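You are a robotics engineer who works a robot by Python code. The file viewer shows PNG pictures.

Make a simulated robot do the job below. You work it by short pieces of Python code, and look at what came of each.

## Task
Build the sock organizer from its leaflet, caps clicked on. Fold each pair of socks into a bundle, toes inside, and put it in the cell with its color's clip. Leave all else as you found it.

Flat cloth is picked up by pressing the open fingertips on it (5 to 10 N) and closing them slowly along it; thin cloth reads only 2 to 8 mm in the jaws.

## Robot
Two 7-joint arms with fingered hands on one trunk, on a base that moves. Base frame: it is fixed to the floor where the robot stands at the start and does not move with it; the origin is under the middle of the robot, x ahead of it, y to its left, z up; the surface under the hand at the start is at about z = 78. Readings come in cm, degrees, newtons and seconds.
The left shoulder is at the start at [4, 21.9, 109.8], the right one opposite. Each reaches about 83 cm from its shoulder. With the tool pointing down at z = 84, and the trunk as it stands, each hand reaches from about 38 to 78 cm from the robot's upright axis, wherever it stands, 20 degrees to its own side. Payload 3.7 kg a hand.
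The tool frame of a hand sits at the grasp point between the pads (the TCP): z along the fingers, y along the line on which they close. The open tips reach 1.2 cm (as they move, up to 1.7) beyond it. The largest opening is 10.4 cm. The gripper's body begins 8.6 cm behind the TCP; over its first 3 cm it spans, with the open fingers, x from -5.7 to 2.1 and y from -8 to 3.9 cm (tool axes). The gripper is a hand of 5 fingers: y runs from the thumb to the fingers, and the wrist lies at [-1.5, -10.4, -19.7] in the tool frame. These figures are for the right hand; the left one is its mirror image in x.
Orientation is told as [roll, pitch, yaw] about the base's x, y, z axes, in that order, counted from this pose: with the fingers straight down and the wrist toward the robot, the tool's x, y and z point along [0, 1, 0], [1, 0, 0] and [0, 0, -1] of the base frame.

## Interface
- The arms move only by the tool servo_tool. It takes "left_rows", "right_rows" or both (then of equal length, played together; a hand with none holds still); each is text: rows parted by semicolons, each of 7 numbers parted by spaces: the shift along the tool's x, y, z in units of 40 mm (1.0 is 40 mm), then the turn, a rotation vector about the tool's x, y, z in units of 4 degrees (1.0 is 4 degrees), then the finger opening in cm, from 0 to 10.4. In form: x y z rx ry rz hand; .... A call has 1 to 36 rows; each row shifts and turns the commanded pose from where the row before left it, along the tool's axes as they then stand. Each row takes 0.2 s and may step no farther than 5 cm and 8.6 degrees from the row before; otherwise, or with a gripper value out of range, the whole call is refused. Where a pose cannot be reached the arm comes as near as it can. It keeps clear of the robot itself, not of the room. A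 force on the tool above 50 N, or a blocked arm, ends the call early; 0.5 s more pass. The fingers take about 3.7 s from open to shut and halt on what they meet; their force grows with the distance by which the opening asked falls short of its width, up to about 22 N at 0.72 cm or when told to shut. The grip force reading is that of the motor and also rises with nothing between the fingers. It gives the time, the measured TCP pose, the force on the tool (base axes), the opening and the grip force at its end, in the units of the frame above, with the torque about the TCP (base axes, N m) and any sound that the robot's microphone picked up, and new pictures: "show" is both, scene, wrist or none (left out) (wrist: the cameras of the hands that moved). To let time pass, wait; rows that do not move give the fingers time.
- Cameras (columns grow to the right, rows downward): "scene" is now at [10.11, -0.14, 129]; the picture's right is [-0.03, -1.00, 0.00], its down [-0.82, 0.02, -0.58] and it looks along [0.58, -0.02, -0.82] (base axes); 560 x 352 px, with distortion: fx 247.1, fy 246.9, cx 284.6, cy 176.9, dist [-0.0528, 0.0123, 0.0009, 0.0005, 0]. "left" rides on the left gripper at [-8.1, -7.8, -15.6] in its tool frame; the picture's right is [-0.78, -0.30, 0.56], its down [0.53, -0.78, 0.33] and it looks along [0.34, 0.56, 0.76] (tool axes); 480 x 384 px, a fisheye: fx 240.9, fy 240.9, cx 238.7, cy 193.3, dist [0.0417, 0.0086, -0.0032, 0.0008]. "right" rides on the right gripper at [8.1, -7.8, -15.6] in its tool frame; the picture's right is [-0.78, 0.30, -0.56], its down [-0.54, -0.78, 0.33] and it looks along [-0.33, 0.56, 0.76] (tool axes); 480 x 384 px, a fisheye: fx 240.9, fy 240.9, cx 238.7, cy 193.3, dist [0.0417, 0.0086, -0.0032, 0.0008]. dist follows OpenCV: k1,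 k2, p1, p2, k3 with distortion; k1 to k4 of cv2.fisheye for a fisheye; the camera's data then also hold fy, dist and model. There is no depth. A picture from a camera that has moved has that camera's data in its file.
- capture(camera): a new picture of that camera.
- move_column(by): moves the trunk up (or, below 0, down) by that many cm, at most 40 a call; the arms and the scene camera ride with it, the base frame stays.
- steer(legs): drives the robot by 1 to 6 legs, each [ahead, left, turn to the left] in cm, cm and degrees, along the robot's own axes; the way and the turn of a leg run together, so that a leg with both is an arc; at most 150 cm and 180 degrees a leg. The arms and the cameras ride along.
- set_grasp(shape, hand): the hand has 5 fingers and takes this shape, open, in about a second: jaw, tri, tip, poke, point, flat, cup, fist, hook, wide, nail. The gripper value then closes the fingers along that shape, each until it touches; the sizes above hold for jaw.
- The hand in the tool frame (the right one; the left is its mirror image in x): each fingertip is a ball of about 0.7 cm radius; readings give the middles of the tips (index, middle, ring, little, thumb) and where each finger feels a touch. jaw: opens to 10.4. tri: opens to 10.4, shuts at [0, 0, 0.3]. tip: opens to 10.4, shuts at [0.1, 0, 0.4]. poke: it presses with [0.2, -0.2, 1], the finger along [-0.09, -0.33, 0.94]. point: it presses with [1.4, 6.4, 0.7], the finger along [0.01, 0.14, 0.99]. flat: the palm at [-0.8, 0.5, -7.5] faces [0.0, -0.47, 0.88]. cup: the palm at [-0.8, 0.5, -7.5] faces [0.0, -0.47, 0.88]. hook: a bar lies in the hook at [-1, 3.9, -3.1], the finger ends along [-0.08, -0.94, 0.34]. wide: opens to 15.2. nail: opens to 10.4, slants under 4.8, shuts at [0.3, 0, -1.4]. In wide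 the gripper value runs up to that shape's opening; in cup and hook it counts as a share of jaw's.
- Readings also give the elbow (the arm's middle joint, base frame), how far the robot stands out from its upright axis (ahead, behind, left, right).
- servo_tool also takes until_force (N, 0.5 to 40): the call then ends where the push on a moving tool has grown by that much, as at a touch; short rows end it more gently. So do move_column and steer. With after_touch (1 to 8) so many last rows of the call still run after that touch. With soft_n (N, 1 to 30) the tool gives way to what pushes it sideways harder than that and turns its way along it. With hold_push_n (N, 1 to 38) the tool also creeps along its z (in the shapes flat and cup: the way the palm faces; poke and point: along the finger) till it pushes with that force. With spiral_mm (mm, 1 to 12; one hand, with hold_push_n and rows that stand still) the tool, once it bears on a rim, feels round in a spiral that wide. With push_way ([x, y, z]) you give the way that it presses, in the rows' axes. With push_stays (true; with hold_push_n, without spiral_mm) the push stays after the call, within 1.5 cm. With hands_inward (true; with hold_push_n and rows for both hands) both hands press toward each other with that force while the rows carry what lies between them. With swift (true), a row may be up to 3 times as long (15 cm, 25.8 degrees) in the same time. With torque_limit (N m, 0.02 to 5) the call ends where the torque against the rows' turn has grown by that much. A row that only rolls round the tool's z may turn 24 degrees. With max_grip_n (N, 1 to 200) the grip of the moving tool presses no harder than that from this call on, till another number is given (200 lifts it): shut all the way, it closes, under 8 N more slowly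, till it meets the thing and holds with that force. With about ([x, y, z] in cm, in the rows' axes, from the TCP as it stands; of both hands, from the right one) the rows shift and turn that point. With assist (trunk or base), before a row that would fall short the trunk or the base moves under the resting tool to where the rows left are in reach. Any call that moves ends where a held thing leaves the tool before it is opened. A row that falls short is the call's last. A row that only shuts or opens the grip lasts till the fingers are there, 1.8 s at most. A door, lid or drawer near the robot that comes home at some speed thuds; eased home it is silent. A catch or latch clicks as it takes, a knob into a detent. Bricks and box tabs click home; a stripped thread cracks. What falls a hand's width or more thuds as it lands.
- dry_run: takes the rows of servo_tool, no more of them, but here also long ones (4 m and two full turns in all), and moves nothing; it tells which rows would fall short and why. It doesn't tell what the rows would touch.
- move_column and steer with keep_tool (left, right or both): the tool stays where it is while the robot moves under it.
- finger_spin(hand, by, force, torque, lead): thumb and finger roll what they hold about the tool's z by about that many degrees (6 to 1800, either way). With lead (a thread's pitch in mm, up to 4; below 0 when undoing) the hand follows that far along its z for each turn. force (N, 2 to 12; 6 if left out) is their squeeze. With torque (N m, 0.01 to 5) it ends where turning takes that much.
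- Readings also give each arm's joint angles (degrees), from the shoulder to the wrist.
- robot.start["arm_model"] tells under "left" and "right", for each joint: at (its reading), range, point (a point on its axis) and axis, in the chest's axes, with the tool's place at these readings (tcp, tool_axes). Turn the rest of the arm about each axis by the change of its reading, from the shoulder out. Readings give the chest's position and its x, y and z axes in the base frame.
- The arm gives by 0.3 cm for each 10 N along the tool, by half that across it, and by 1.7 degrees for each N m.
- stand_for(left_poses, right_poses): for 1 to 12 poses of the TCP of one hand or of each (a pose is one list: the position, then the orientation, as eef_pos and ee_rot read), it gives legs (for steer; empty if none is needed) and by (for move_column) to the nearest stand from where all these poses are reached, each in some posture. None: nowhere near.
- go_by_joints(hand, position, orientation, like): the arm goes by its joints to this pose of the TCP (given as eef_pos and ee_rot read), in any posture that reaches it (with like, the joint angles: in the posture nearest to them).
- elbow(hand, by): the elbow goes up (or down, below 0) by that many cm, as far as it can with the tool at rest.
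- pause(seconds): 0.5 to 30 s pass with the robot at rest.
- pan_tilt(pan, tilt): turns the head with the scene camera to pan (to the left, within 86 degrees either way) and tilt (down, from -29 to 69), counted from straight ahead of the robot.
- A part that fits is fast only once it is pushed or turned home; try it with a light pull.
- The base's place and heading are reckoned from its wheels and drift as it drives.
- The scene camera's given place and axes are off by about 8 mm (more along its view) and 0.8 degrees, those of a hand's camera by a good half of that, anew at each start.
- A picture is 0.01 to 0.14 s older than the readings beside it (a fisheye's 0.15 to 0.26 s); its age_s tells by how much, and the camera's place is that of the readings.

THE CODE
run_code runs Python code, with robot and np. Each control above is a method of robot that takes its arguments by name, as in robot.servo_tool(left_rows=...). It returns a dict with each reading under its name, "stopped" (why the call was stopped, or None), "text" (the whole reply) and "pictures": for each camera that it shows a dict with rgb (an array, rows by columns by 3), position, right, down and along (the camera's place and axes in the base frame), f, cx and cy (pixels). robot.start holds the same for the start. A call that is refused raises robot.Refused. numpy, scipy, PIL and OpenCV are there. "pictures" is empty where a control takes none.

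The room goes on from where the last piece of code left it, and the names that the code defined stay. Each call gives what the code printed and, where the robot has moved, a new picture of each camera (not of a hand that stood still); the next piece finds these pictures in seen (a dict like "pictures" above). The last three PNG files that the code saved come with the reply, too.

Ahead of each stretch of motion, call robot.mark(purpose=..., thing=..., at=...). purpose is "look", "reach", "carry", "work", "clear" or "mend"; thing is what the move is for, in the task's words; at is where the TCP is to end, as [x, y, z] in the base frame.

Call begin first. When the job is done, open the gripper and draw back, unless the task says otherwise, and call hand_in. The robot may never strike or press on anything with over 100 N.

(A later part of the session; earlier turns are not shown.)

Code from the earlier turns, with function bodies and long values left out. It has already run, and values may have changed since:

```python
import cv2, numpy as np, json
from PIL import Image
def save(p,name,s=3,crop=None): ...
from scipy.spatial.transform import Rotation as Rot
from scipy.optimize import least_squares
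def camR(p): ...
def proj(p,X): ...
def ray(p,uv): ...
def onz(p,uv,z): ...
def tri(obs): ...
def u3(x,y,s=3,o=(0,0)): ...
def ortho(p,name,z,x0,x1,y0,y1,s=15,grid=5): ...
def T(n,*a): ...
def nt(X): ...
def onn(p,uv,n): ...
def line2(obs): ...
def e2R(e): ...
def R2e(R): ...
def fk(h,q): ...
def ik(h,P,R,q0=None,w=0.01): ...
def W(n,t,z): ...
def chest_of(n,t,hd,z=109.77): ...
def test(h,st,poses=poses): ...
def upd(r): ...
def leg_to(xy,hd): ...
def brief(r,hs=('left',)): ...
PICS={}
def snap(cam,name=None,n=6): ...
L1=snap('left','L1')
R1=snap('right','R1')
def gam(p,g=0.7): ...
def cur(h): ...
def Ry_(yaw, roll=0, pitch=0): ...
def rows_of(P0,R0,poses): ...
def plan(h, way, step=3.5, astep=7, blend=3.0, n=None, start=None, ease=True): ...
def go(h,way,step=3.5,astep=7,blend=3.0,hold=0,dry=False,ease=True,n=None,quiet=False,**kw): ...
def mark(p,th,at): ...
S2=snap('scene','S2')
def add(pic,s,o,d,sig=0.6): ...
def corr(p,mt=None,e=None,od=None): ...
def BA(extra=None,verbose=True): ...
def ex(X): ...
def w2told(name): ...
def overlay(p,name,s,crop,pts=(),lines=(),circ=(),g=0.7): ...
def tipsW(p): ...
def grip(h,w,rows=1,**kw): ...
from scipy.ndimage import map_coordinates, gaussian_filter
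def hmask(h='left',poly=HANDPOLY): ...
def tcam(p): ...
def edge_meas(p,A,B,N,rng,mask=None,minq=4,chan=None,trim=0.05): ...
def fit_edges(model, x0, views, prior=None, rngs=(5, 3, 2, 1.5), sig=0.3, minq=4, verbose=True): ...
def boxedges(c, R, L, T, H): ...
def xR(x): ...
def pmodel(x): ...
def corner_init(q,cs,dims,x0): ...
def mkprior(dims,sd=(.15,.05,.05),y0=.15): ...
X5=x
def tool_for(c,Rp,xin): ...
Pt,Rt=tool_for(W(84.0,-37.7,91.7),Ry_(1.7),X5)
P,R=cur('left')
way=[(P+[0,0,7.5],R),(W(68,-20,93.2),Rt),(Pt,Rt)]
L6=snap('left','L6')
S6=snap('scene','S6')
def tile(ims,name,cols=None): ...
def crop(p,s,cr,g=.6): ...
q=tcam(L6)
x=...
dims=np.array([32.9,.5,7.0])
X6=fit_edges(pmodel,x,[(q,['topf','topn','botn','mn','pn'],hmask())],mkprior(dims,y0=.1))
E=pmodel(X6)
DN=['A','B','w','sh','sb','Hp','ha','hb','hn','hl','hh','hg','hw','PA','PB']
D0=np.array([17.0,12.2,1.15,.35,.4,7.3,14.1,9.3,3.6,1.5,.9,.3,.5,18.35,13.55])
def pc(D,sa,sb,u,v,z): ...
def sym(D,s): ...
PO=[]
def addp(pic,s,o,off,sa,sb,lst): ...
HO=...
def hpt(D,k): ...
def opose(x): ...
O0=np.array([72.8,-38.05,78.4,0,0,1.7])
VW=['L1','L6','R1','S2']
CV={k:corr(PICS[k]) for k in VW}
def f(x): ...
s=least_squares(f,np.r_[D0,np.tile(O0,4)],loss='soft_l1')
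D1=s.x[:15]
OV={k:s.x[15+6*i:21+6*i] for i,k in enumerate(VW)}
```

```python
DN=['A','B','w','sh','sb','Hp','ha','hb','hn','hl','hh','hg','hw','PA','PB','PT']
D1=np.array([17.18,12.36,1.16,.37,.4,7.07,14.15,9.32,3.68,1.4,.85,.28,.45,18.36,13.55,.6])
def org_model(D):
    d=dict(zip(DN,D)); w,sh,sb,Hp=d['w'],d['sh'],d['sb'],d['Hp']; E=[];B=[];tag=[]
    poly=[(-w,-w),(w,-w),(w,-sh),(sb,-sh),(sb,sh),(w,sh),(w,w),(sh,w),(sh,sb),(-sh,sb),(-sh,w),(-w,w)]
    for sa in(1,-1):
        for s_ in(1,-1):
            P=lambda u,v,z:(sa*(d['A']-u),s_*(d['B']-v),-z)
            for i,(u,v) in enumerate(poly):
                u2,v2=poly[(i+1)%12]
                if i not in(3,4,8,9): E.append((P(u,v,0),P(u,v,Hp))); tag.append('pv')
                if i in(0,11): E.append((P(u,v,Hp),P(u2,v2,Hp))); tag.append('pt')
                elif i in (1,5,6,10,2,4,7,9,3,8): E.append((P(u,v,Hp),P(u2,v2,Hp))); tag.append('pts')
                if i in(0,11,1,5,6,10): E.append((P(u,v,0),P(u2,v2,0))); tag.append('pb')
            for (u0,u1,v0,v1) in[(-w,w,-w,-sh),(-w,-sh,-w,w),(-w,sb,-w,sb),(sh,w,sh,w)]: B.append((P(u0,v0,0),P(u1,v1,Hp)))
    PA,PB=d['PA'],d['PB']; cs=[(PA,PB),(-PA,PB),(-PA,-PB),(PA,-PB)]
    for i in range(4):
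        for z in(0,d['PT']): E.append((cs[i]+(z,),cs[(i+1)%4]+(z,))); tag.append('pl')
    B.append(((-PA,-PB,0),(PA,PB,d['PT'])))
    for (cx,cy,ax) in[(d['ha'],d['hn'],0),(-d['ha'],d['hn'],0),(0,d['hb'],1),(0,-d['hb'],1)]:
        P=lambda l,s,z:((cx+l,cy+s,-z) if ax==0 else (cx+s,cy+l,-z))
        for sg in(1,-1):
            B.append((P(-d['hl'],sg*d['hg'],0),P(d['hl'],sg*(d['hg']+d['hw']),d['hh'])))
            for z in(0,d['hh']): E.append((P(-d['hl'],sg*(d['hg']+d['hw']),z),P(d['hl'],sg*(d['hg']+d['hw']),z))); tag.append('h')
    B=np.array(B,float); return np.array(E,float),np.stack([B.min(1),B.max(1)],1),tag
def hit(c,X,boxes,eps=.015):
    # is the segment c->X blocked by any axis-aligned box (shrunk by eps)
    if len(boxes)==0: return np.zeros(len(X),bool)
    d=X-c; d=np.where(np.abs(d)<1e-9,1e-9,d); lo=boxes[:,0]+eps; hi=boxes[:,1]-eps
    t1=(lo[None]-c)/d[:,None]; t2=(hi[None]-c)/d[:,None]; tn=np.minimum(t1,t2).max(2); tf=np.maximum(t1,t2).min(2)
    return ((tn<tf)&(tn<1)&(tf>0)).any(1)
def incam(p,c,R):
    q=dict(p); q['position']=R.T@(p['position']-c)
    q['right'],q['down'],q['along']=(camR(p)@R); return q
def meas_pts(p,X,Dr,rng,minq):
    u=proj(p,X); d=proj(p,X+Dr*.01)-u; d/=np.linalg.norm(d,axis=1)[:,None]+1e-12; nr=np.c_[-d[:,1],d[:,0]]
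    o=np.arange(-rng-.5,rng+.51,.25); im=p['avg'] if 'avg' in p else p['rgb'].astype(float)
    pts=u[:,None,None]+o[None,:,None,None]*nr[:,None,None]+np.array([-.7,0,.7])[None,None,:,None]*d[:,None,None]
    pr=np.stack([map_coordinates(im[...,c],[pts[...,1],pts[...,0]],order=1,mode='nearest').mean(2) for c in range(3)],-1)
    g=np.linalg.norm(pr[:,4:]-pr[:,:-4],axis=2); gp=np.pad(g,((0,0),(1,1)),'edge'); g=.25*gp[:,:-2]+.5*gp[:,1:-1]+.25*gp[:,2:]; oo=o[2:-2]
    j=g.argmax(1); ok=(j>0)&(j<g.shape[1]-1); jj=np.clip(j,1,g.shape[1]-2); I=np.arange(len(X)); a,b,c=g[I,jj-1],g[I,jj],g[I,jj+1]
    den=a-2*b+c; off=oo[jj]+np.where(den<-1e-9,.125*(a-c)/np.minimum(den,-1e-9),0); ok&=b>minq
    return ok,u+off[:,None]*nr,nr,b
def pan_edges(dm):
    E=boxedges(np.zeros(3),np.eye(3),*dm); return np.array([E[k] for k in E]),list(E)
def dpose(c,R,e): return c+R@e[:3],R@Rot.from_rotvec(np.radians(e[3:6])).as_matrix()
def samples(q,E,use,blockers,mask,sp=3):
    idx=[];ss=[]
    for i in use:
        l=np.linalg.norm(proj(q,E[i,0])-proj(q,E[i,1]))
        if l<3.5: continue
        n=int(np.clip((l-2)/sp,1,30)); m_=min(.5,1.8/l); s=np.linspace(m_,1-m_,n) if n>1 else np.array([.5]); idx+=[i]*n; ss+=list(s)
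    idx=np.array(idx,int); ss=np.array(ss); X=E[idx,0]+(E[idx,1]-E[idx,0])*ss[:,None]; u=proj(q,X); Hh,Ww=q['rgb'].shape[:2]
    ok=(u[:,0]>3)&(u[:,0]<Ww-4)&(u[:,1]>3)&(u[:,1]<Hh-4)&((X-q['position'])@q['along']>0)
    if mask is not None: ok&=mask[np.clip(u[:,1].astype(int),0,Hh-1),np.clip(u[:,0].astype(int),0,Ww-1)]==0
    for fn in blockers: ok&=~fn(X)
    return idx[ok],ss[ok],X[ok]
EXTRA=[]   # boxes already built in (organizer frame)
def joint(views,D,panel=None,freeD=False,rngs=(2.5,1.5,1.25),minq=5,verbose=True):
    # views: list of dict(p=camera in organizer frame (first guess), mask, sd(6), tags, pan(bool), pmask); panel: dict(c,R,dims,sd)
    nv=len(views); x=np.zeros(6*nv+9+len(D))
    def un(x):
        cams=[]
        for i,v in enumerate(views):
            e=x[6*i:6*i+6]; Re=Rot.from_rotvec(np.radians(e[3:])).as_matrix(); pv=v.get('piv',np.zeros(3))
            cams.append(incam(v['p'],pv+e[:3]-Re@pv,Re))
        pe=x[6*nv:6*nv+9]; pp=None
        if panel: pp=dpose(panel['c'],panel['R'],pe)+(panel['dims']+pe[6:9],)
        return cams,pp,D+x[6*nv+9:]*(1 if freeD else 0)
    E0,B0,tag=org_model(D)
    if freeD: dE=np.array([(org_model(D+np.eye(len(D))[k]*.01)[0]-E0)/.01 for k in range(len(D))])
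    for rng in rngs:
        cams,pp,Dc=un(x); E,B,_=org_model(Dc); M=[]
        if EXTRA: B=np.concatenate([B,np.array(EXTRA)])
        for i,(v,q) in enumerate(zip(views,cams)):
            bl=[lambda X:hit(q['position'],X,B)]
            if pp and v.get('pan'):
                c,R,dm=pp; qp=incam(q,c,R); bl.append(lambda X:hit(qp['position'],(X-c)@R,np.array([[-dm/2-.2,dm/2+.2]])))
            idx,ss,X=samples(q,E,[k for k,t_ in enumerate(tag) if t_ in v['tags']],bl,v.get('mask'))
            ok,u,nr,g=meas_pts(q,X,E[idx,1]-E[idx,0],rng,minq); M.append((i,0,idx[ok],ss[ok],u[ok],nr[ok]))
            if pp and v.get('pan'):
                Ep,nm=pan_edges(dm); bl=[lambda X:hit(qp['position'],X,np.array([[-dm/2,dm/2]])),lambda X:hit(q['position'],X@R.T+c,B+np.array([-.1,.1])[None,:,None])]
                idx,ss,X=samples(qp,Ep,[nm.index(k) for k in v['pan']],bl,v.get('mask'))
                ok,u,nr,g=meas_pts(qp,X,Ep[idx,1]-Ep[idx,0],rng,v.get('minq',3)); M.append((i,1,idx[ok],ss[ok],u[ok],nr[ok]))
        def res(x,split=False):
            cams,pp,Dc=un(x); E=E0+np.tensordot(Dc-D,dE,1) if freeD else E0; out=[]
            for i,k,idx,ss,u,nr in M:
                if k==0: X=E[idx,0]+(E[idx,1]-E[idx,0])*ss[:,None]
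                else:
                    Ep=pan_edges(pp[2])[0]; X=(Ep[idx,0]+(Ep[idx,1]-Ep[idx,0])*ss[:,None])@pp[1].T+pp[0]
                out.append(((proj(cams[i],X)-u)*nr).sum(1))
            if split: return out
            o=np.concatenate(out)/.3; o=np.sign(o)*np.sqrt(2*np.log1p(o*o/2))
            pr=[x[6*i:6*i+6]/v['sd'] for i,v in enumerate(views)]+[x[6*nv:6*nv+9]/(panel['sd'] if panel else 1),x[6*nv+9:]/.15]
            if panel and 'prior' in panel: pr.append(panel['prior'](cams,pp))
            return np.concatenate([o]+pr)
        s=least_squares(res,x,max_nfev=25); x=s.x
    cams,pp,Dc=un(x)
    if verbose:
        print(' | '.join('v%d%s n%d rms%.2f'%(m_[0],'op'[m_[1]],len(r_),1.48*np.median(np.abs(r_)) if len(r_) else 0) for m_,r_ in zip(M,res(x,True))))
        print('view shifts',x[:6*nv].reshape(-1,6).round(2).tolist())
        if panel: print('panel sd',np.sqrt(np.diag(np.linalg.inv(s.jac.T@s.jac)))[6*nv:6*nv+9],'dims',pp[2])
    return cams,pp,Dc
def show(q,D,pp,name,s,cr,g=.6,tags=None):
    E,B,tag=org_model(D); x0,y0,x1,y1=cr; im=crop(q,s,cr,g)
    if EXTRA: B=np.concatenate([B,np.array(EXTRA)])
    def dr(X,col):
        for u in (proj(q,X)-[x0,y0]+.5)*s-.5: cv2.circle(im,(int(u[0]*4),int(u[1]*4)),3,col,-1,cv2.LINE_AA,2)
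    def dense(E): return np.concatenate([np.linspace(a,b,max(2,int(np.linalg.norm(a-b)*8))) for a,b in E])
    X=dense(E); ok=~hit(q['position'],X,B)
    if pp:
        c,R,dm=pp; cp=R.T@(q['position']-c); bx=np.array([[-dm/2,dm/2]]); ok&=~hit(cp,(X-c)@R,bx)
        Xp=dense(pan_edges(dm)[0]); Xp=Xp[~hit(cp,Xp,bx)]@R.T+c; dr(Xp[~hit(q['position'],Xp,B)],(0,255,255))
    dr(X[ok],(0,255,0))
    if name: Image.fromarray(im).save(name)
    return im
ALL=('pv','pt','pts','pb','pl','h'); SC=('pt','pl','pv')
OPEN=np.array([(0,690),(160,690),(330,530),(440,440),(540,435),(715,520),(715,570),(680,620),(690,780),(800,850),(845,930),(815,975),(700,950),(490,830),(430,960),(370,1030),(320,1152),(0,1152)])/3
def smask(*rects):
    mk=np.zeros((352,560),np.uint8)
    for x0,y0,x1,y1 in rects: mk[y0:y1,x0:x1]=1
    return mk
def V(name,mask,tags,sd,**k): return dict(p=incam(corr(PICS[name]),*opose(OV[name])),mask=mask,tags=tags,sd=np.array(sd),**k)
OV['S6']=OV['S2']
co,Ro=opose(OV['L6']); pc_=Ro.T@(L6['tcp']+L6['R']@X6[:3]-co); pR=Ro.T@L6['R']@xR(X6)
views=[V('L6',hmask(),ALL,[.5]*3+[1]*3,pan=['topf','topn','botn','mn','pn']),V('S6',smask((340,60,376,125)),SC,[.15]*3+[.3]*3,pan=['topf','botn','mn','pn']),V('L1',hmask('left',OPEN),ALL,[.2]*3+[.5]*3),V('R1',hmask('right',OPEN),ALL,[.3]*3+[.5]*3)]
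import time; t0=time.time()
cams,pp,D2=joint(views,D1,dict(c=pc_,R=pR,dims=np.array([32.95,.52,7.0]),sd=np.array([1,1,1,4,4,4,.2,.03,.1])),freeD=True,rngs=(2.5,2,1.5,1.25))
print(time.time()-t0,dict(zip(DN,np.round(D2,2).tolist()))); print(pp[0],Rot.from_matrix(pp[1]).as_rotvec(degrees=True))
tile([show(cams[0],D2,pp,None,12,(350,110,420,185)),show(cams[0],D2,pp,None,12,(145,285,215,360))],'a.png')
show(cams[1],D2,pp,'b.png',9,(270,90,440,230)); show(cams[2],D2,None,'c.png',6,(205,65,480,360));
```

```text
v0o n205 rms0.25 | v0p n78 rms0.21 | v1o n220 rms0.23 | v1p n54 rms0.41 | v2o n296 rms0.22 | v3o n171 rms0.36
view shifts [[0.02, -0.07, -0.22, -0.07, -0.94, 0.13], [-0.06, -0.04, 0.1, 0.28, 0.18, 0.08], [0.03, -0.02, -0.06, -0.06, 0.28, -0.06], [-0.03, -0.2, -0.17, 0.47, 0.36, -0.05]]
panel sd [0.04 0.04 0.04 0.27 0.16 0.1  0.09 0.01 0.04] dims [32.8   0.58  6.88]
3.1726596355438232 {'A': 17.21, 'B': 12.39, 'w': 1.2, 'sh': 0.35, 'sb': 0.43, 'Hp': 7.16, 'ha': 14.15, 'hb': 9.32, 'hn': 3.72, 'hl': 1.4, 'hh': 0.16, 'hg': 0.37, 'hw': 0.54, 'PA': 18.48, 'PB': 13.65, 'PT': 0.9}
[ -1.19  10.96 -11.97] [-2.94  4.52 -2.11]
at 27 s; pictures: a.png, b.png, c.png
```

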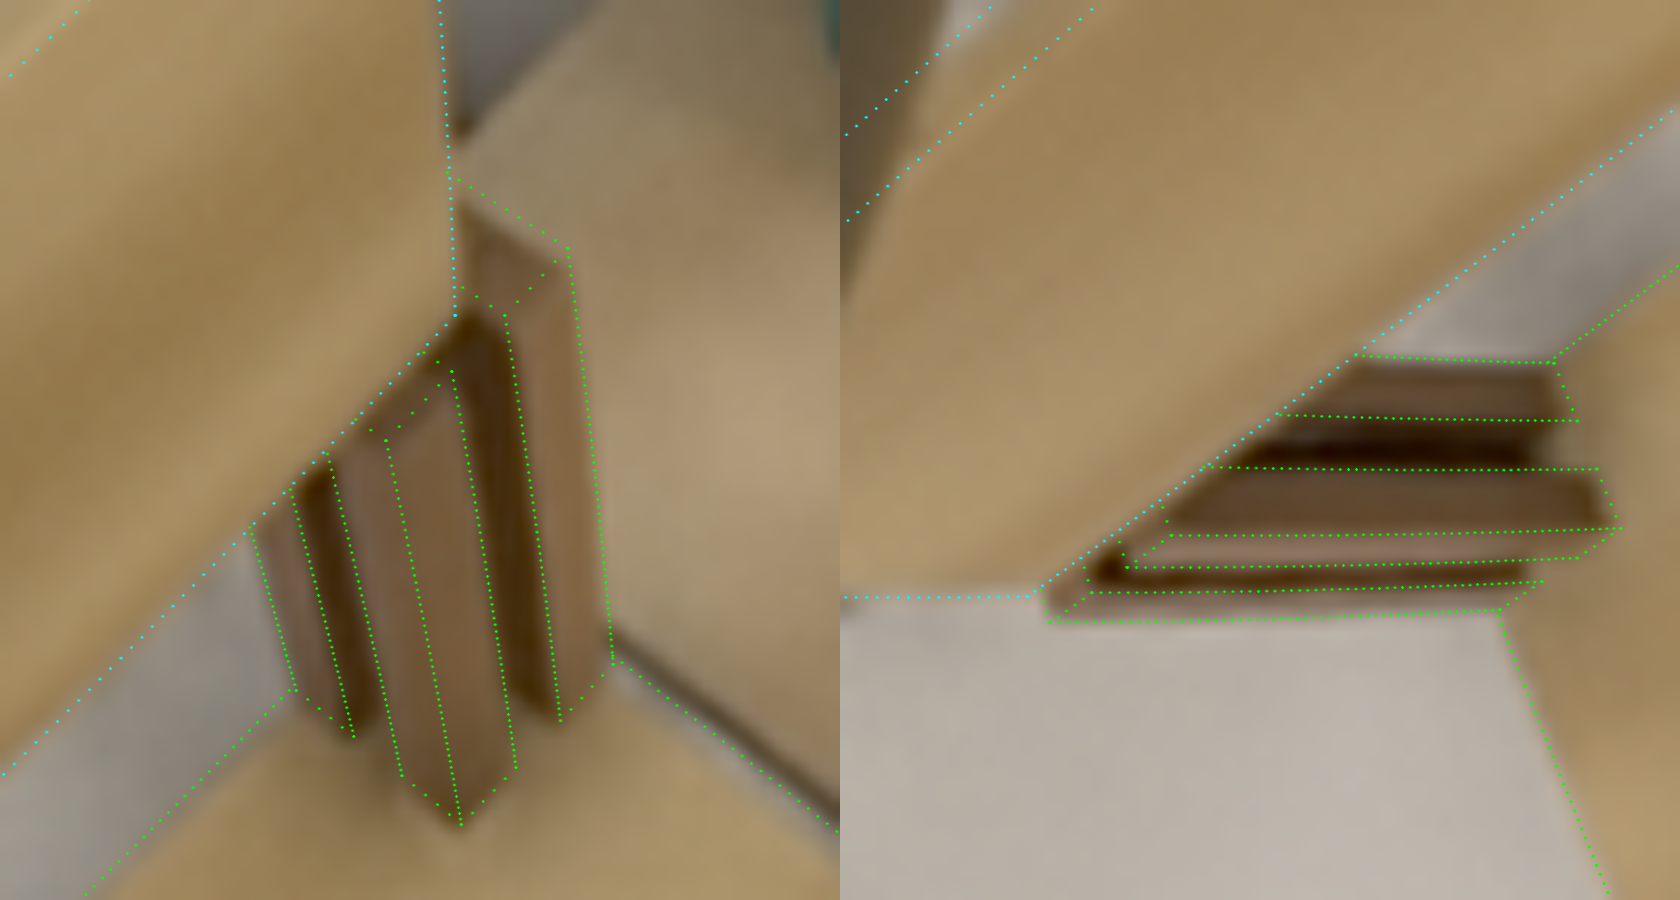

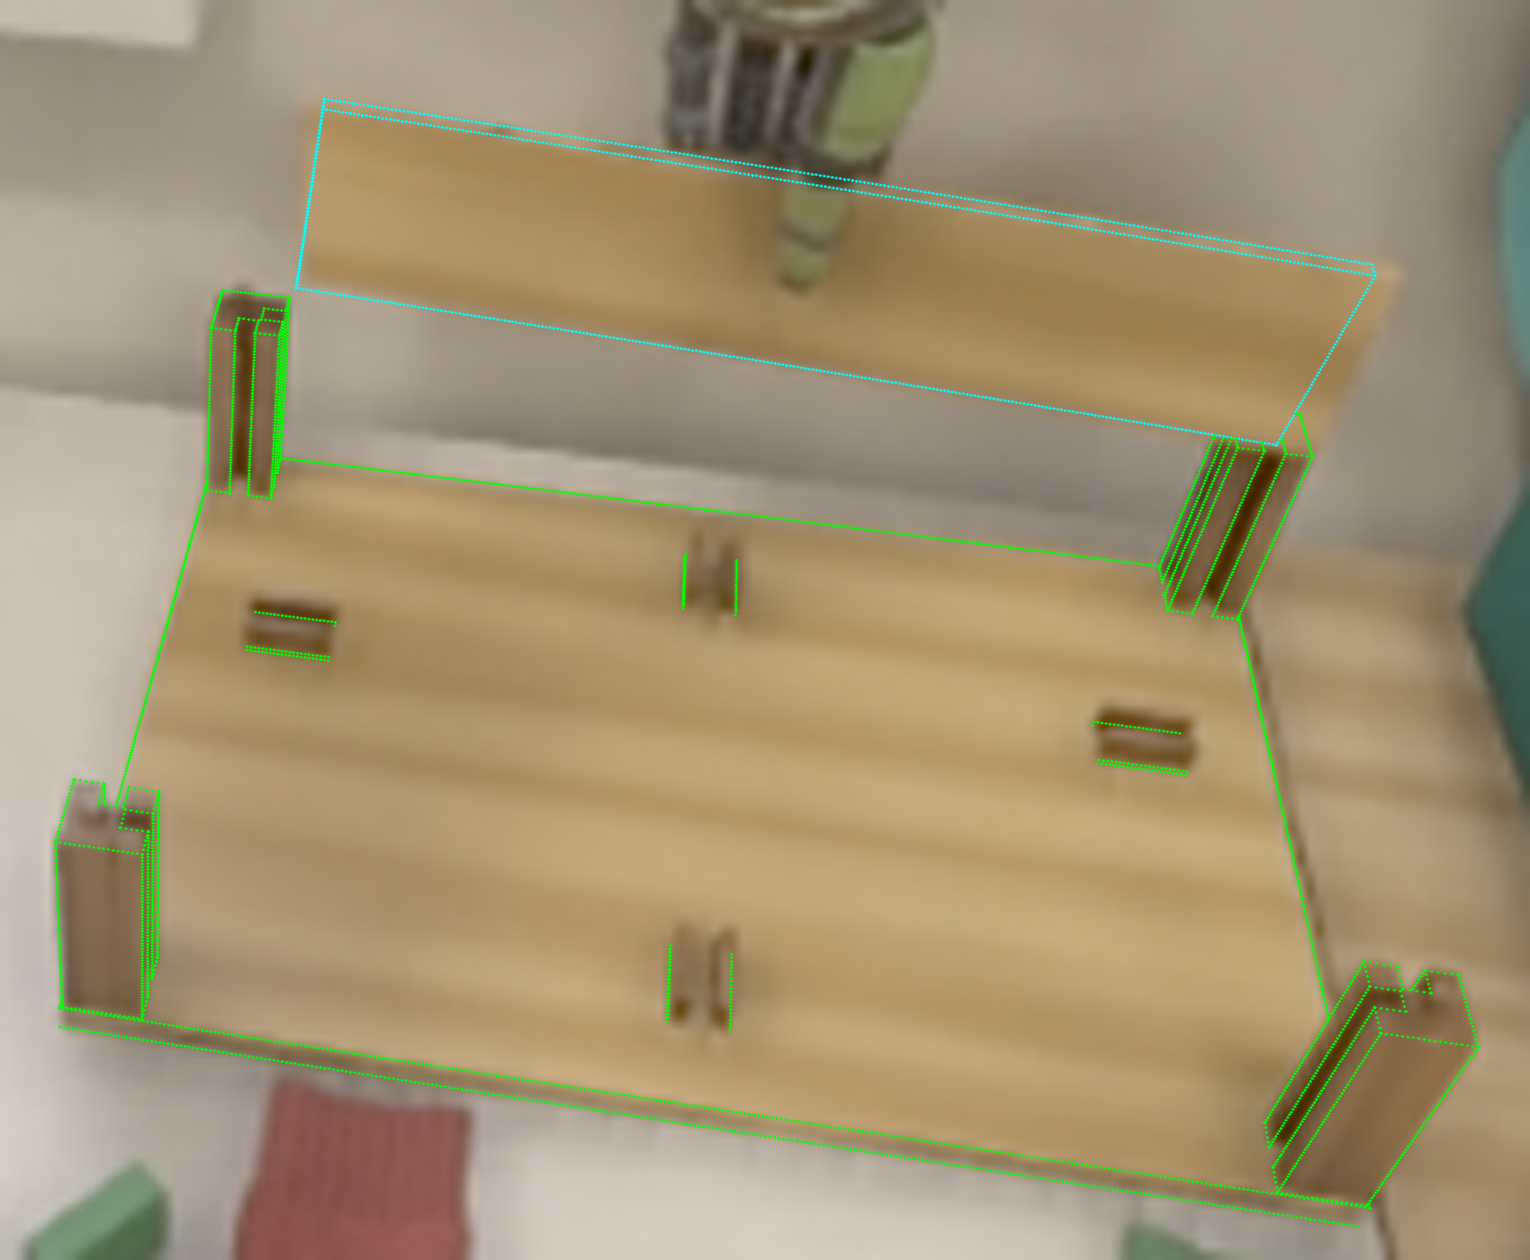

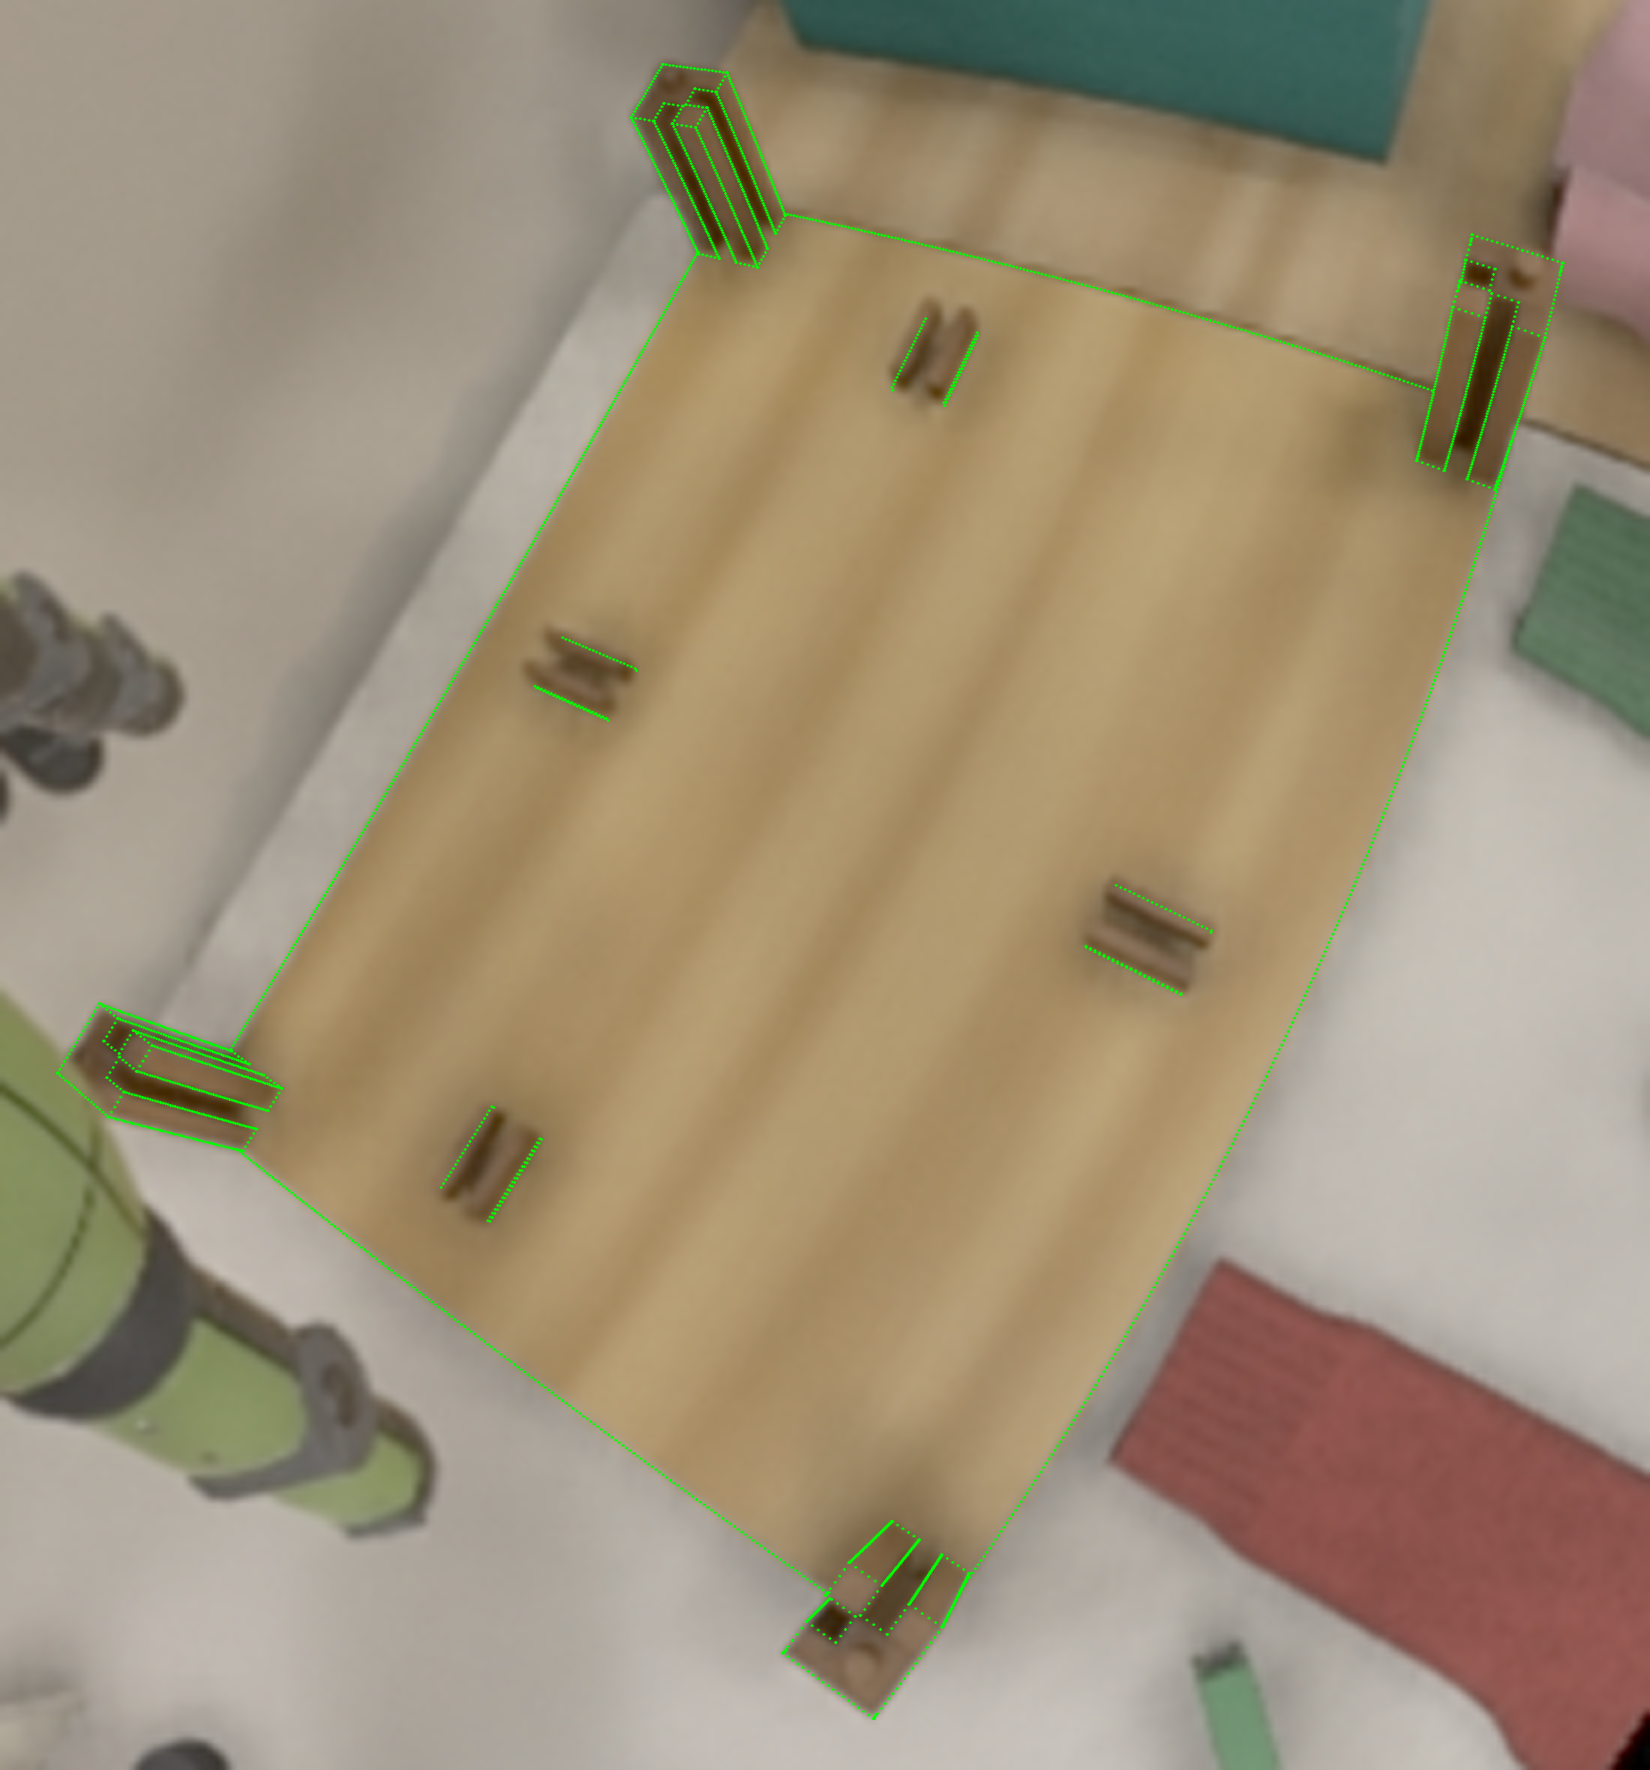

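```python
def cfit(obs,c,R,dims,sdd=(.5,.02,.2)):
    def f(x):
        cc,RR=dpose(c,R,x); dm=dims+x[6:]
        return np.r_[np.concatenate([(proj(q,cc+RR@(np.array(k)*dm/2))-uv)/sg for q,k,uv,sg in obs]),x[:6]*.02,x[6:]/sdd]
    s=least_squares(f,np.zeros(9)); print('res',np.round(s.fun[:2*len(obs)],1)); cc,RR=dpose(c,R,s.x); return cc,RR,dims+s.x[6:]
def prp(pp): print('panel c',pp[0],'rot',Rot.from_matrix(pp[1]).as_rotvec(degrees=True),'dims',pp[2])
o9=lambda x,y:u3(x,y,9,(270,90))
obs=[(cams[0],(-1,-1,-1),u3(1320,119,5,(120,60)),.4),(cams[0],(-1,-1,1),u3(1341,380,5,(120,60)),.4),(cams[0],(1,-1,1),u3(207,1371,5,(120,60)),.4),
 (cams[1],(1,-1,1),o9(305,287),.4),(cams[1],(-1,-1,1),o9(1318,450),.4),(cams[1],(1,1,-1),o9(305,98),.4),(cams[1],(-1,1,-1),o9(1405,266),.4)]
p2=cfit(obs,*pp); prp(p2)
tile([show(cams[1],D2,p2,None,9,(280,90,440,165),g=1.),crop(S6,9,(280,90,440,165),g=1.)],'b.png',1)
show(cams[0],D2,p2,'a.png',5,(120,60,420,345),g=.8)
print(S6['age_s'],L6['age_s'],S6['position'],S2['position'])
```

```text
res [ 1.4 -2.3  2.4 -2.9 -0.6 -0.4 -4.   1.2 -9.8  0.6  4.1  1.2 -7.9  1.6]
panel c [ -1.3   11.22 -11.61] rot [-1.67  4.66 -2.21] dims [33.39  0.58  6.84]
0.029 0.252 [ 26.76 -26.98 130.2 ] [ 26.52 -26.77 130.27]
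at 27 s; pictures: b.png, a.png
```

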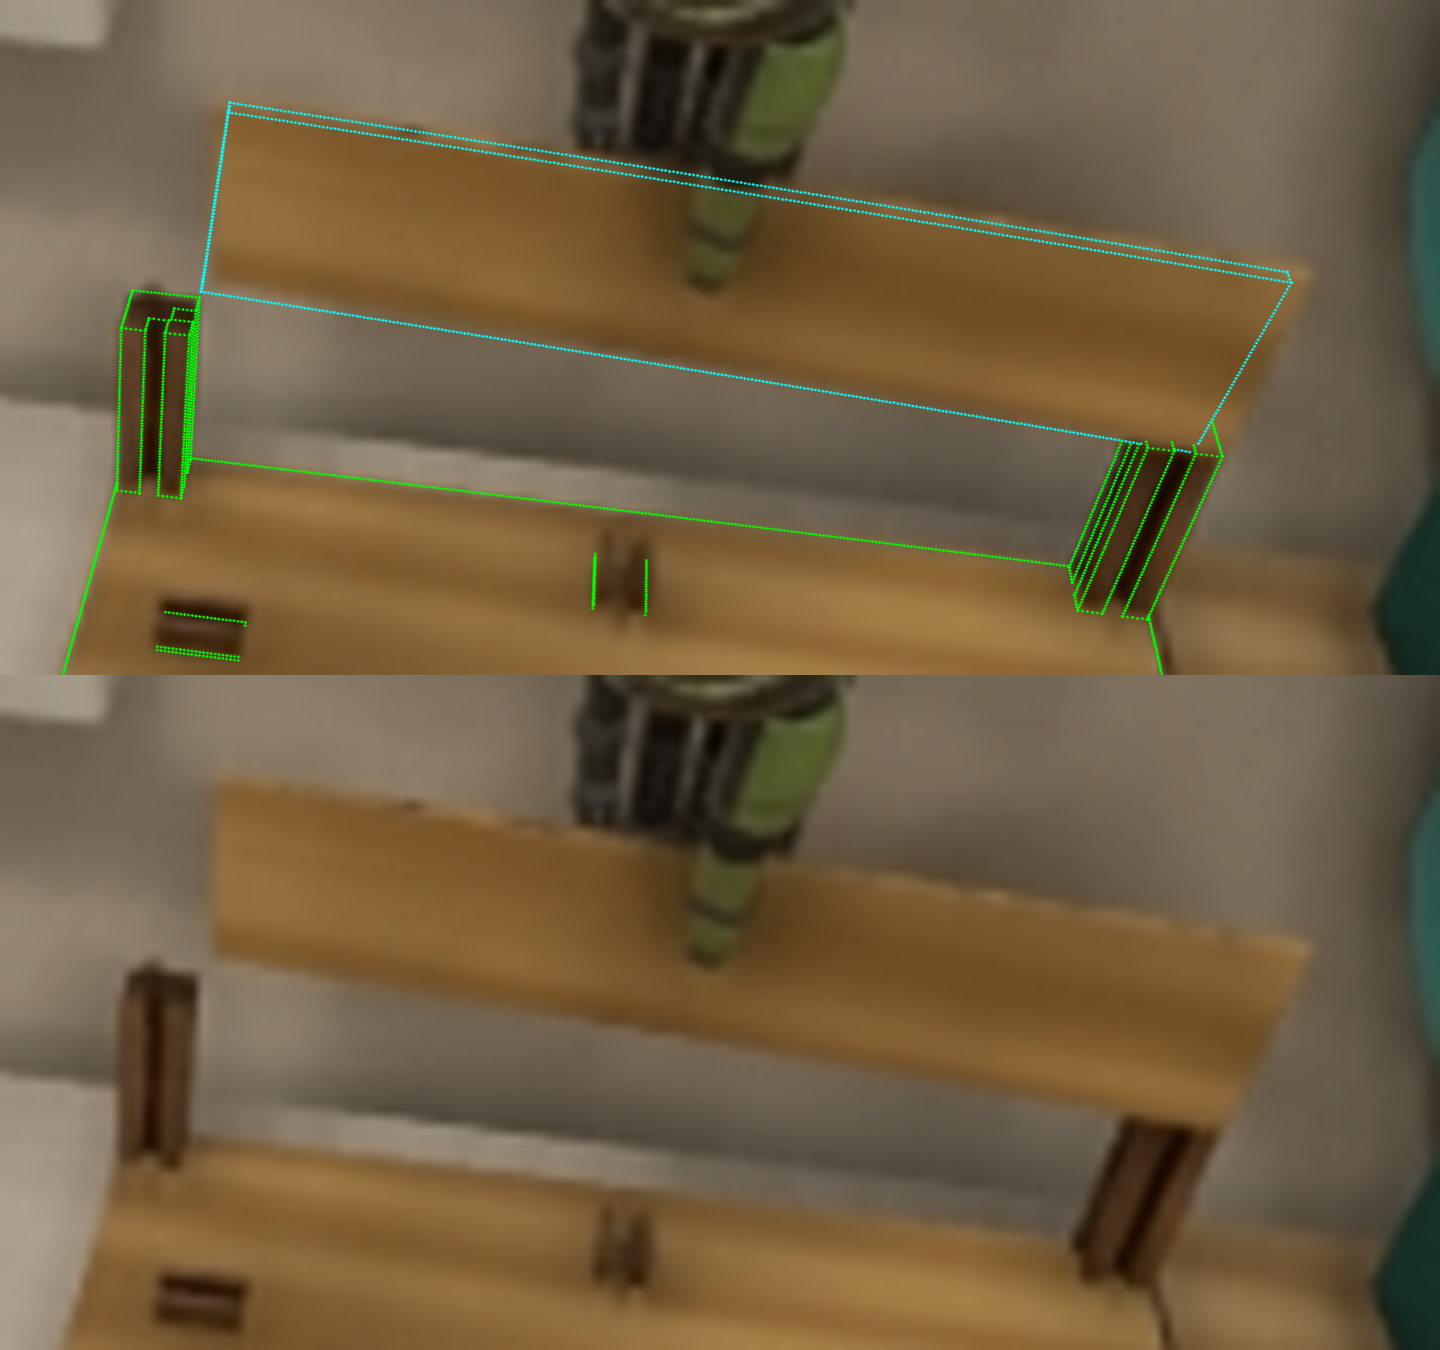

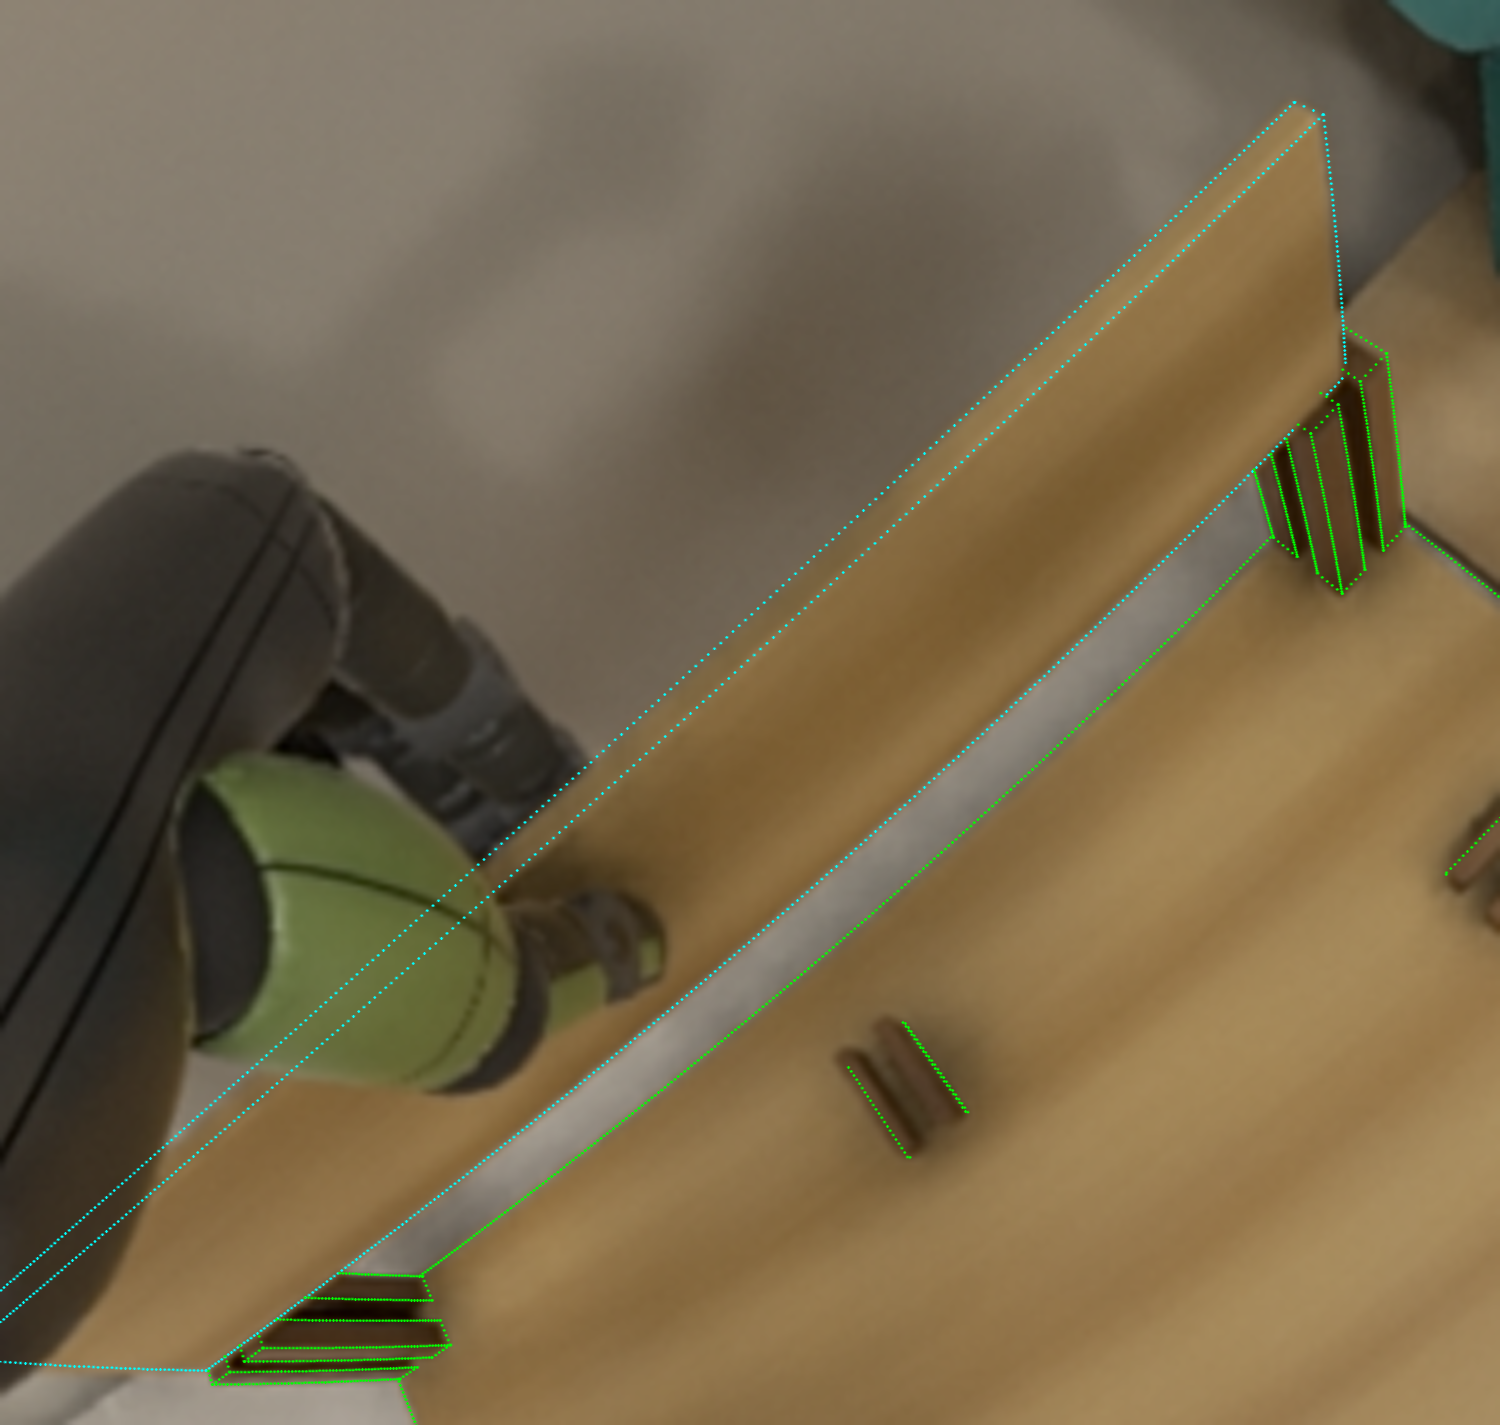

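```python
r=upd(robot.pause(seconds=1.0)); brief(r); print(r['left_fingertips'])
L7=snap('left','L7'); S7=snap('scene','S7'); print(L7['age_s'],S7['age_s'])
def df(a,b,cr,s): 
    d=dict(avg=np.clip(128+2*(a['avg']-b['avg']*a['avg'].mean()/b['avg'].mean()),0,255)); return crop(d,s,cr,1.)
tile([df(L7,L6,(120,60,420,345),3),df(S7,S6,(270,40,440,200),5)],'a.png')
```

```text
t 27.9 stopped None base [16.23, -29.76, -17.6] chest z 109.73
left pos [89.8, -19.05, 92.99] nt [ 83.68 -37.74  92.99] rot [-0.2, -4.7, 2.6] F [-0.7, -0.3, -0.3] M [0.06, -0.04, 0.06] w 0.0 gf 22.3 q [-60.8, 145.7, 40.0, 74.1, 82.9, -43.1, 66.9] elb [55.1, -1.5, 121.6]
  | left_mean force: [-0.44, -0.51, -0.45]
  | left_touch: [[-0.72, 0.38, 0.38], [1.14, 0.09, 0.28], [2.7, 0.08, 0.0], [4.17, -0.18, -1.29], [0.05, -0.31, 0.31]]
  | right_mean force: [-0.02, 0.02, 0.0]
[[-0.7, 0.75, 0.39], [1.23, 0.68, 0.3], [2.71, 0.49, 0.05], [4.22, 0.31, -1.23], [0.05, -0.73, 0.35]]
0.219 0.029
at 28 s; pictures: scene, a.png
```

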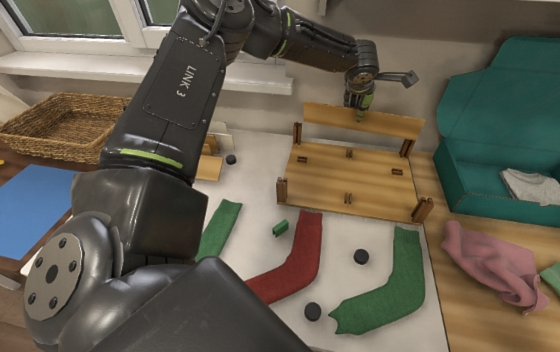

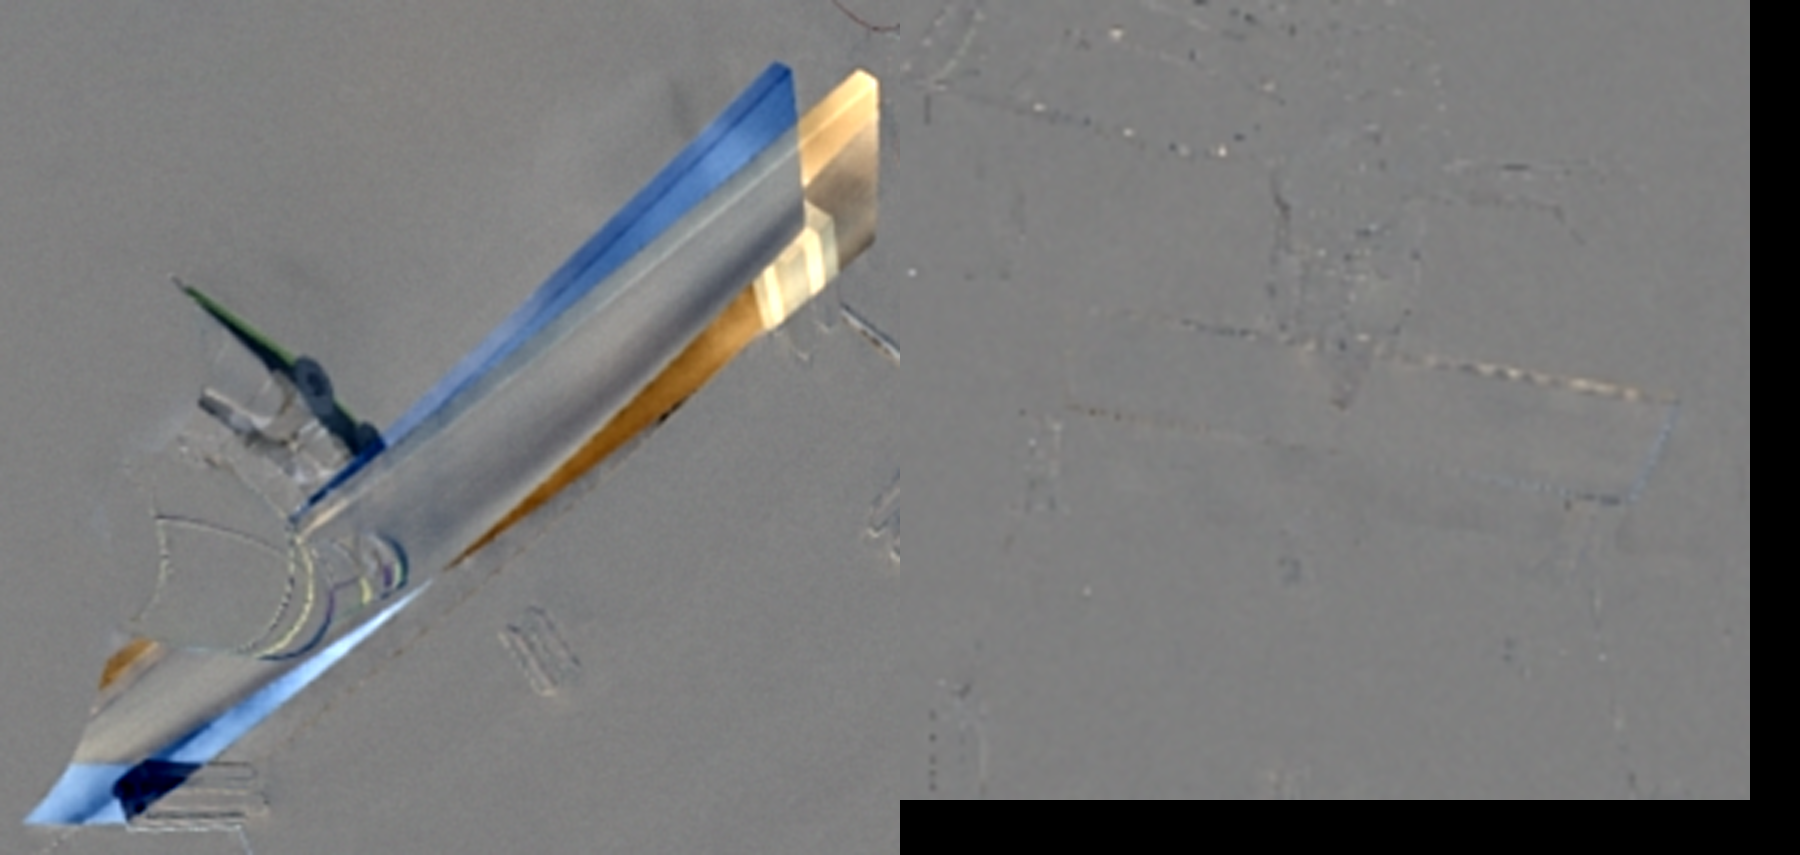

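```python
def inhand(p,x0,dims,names=('topf','topn','botn','mn','pn'),verbose=False,rngs=(8,5,3,2,1.5),y0=.05):
    return fit_edges(pmodel,np.r_[x0[:6],dims],[(tcam(p),list(names),hmask())],mkprior(dims,sd=(.05,.02,.03),y0=y0),rngs=rngs,verbose=verbose)
dims=np.array([32.95,.52,7.0])
o3=lambda x,y:u3(x,y,3,(120,60))
X7=corner_init(tcam(L7),[((-1,-1,-1),o3(879,80)),((-1,-1,1),o3(876,240)),((1,-1,1),o3(158,778))],dims,X6[:6])
X7=inhand(L7,X7,dims,verbose=True,rngs=(3,2,1.5)); print(X7)
for i in range(5):
    r=upd(robot.pause(seconds=0.5)); p=snap('left',n=3); x=inhand(p,X7,dims); print(x[:6],r['left_touch'])
L7=snap('left','L7'); S7=snap('scene','S7'); X7=inhand(L7,x,dims)
E=pmodel(X7); overlay(tcam(L7),'c.png',5,(120,60,430,345),lines=[E[k] for k in ['topf','topn','botn','mn','pn','mtop']]);
```

```text
init [-0.83  0.15  2.19  2.1   2.11 -7.99] [-0.1  0.3  0.2 -0.3 -0.1  0.1 -0.1]
topf:10/-0.13/0.55 topn:4/0.15/0.63 botn:15/0.06/0.66 mn:15/0.02/0.23 pn:5/0.03/0.24
sd [0.18 0.08 0.12 0.48 0.64 0.37 0.06 0.03 0.04]
[-1.27  0.27  2.62  2.69  2.62 -9.34 32.93  0.58  7.02]
[ -2.27  -0.11   0.51   0.38   5.67 -10.51] [[-0.16, 0.54, 0.37], [0.95, 0.14, 0.27], [2.62, -0.22, -0.03], None, [0.25, -0.12, 0.36]]
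[-0.22 -0.91  0.6   0.97 -3.05 -6.57] [[-0.76, 0.41, 0.38], [1.11, 0.17, 0.28], [2.69, 0.07, 0.03], [4.21, -0.14, -1.27], [-0.06, -0.29, 0.32]]
[ 0.07  0.03  1.27 -2.84 -0.72 -3.43] [[-1.01, 0.14, 0.32], [1.16, 0.07, 0.33], [2.74, 0.03, 0.12], [4.23, -0.19, -1.2], [-0.04, -0.41, 0.32]]
[-0.33 -0.64  0.37 -0.65 -0.1  -7.2 ] [[-0.34, 0.53, 0.34], [1.06, 0.22, 0.41], [2.69, -0.14, 0.04], None, [0.12, -0.33, 0.3]]
[ 0.06 -0.82  0.05 -2.05 -0.62 -6.97] [[-0.44, 0.56, 0.44], [0.95, 0.22, 0.48], [2.75, -0.14, -0.03], None, [0.15, -0.36, 0.28]]
at 30 s; pictures: scene, c.png
```

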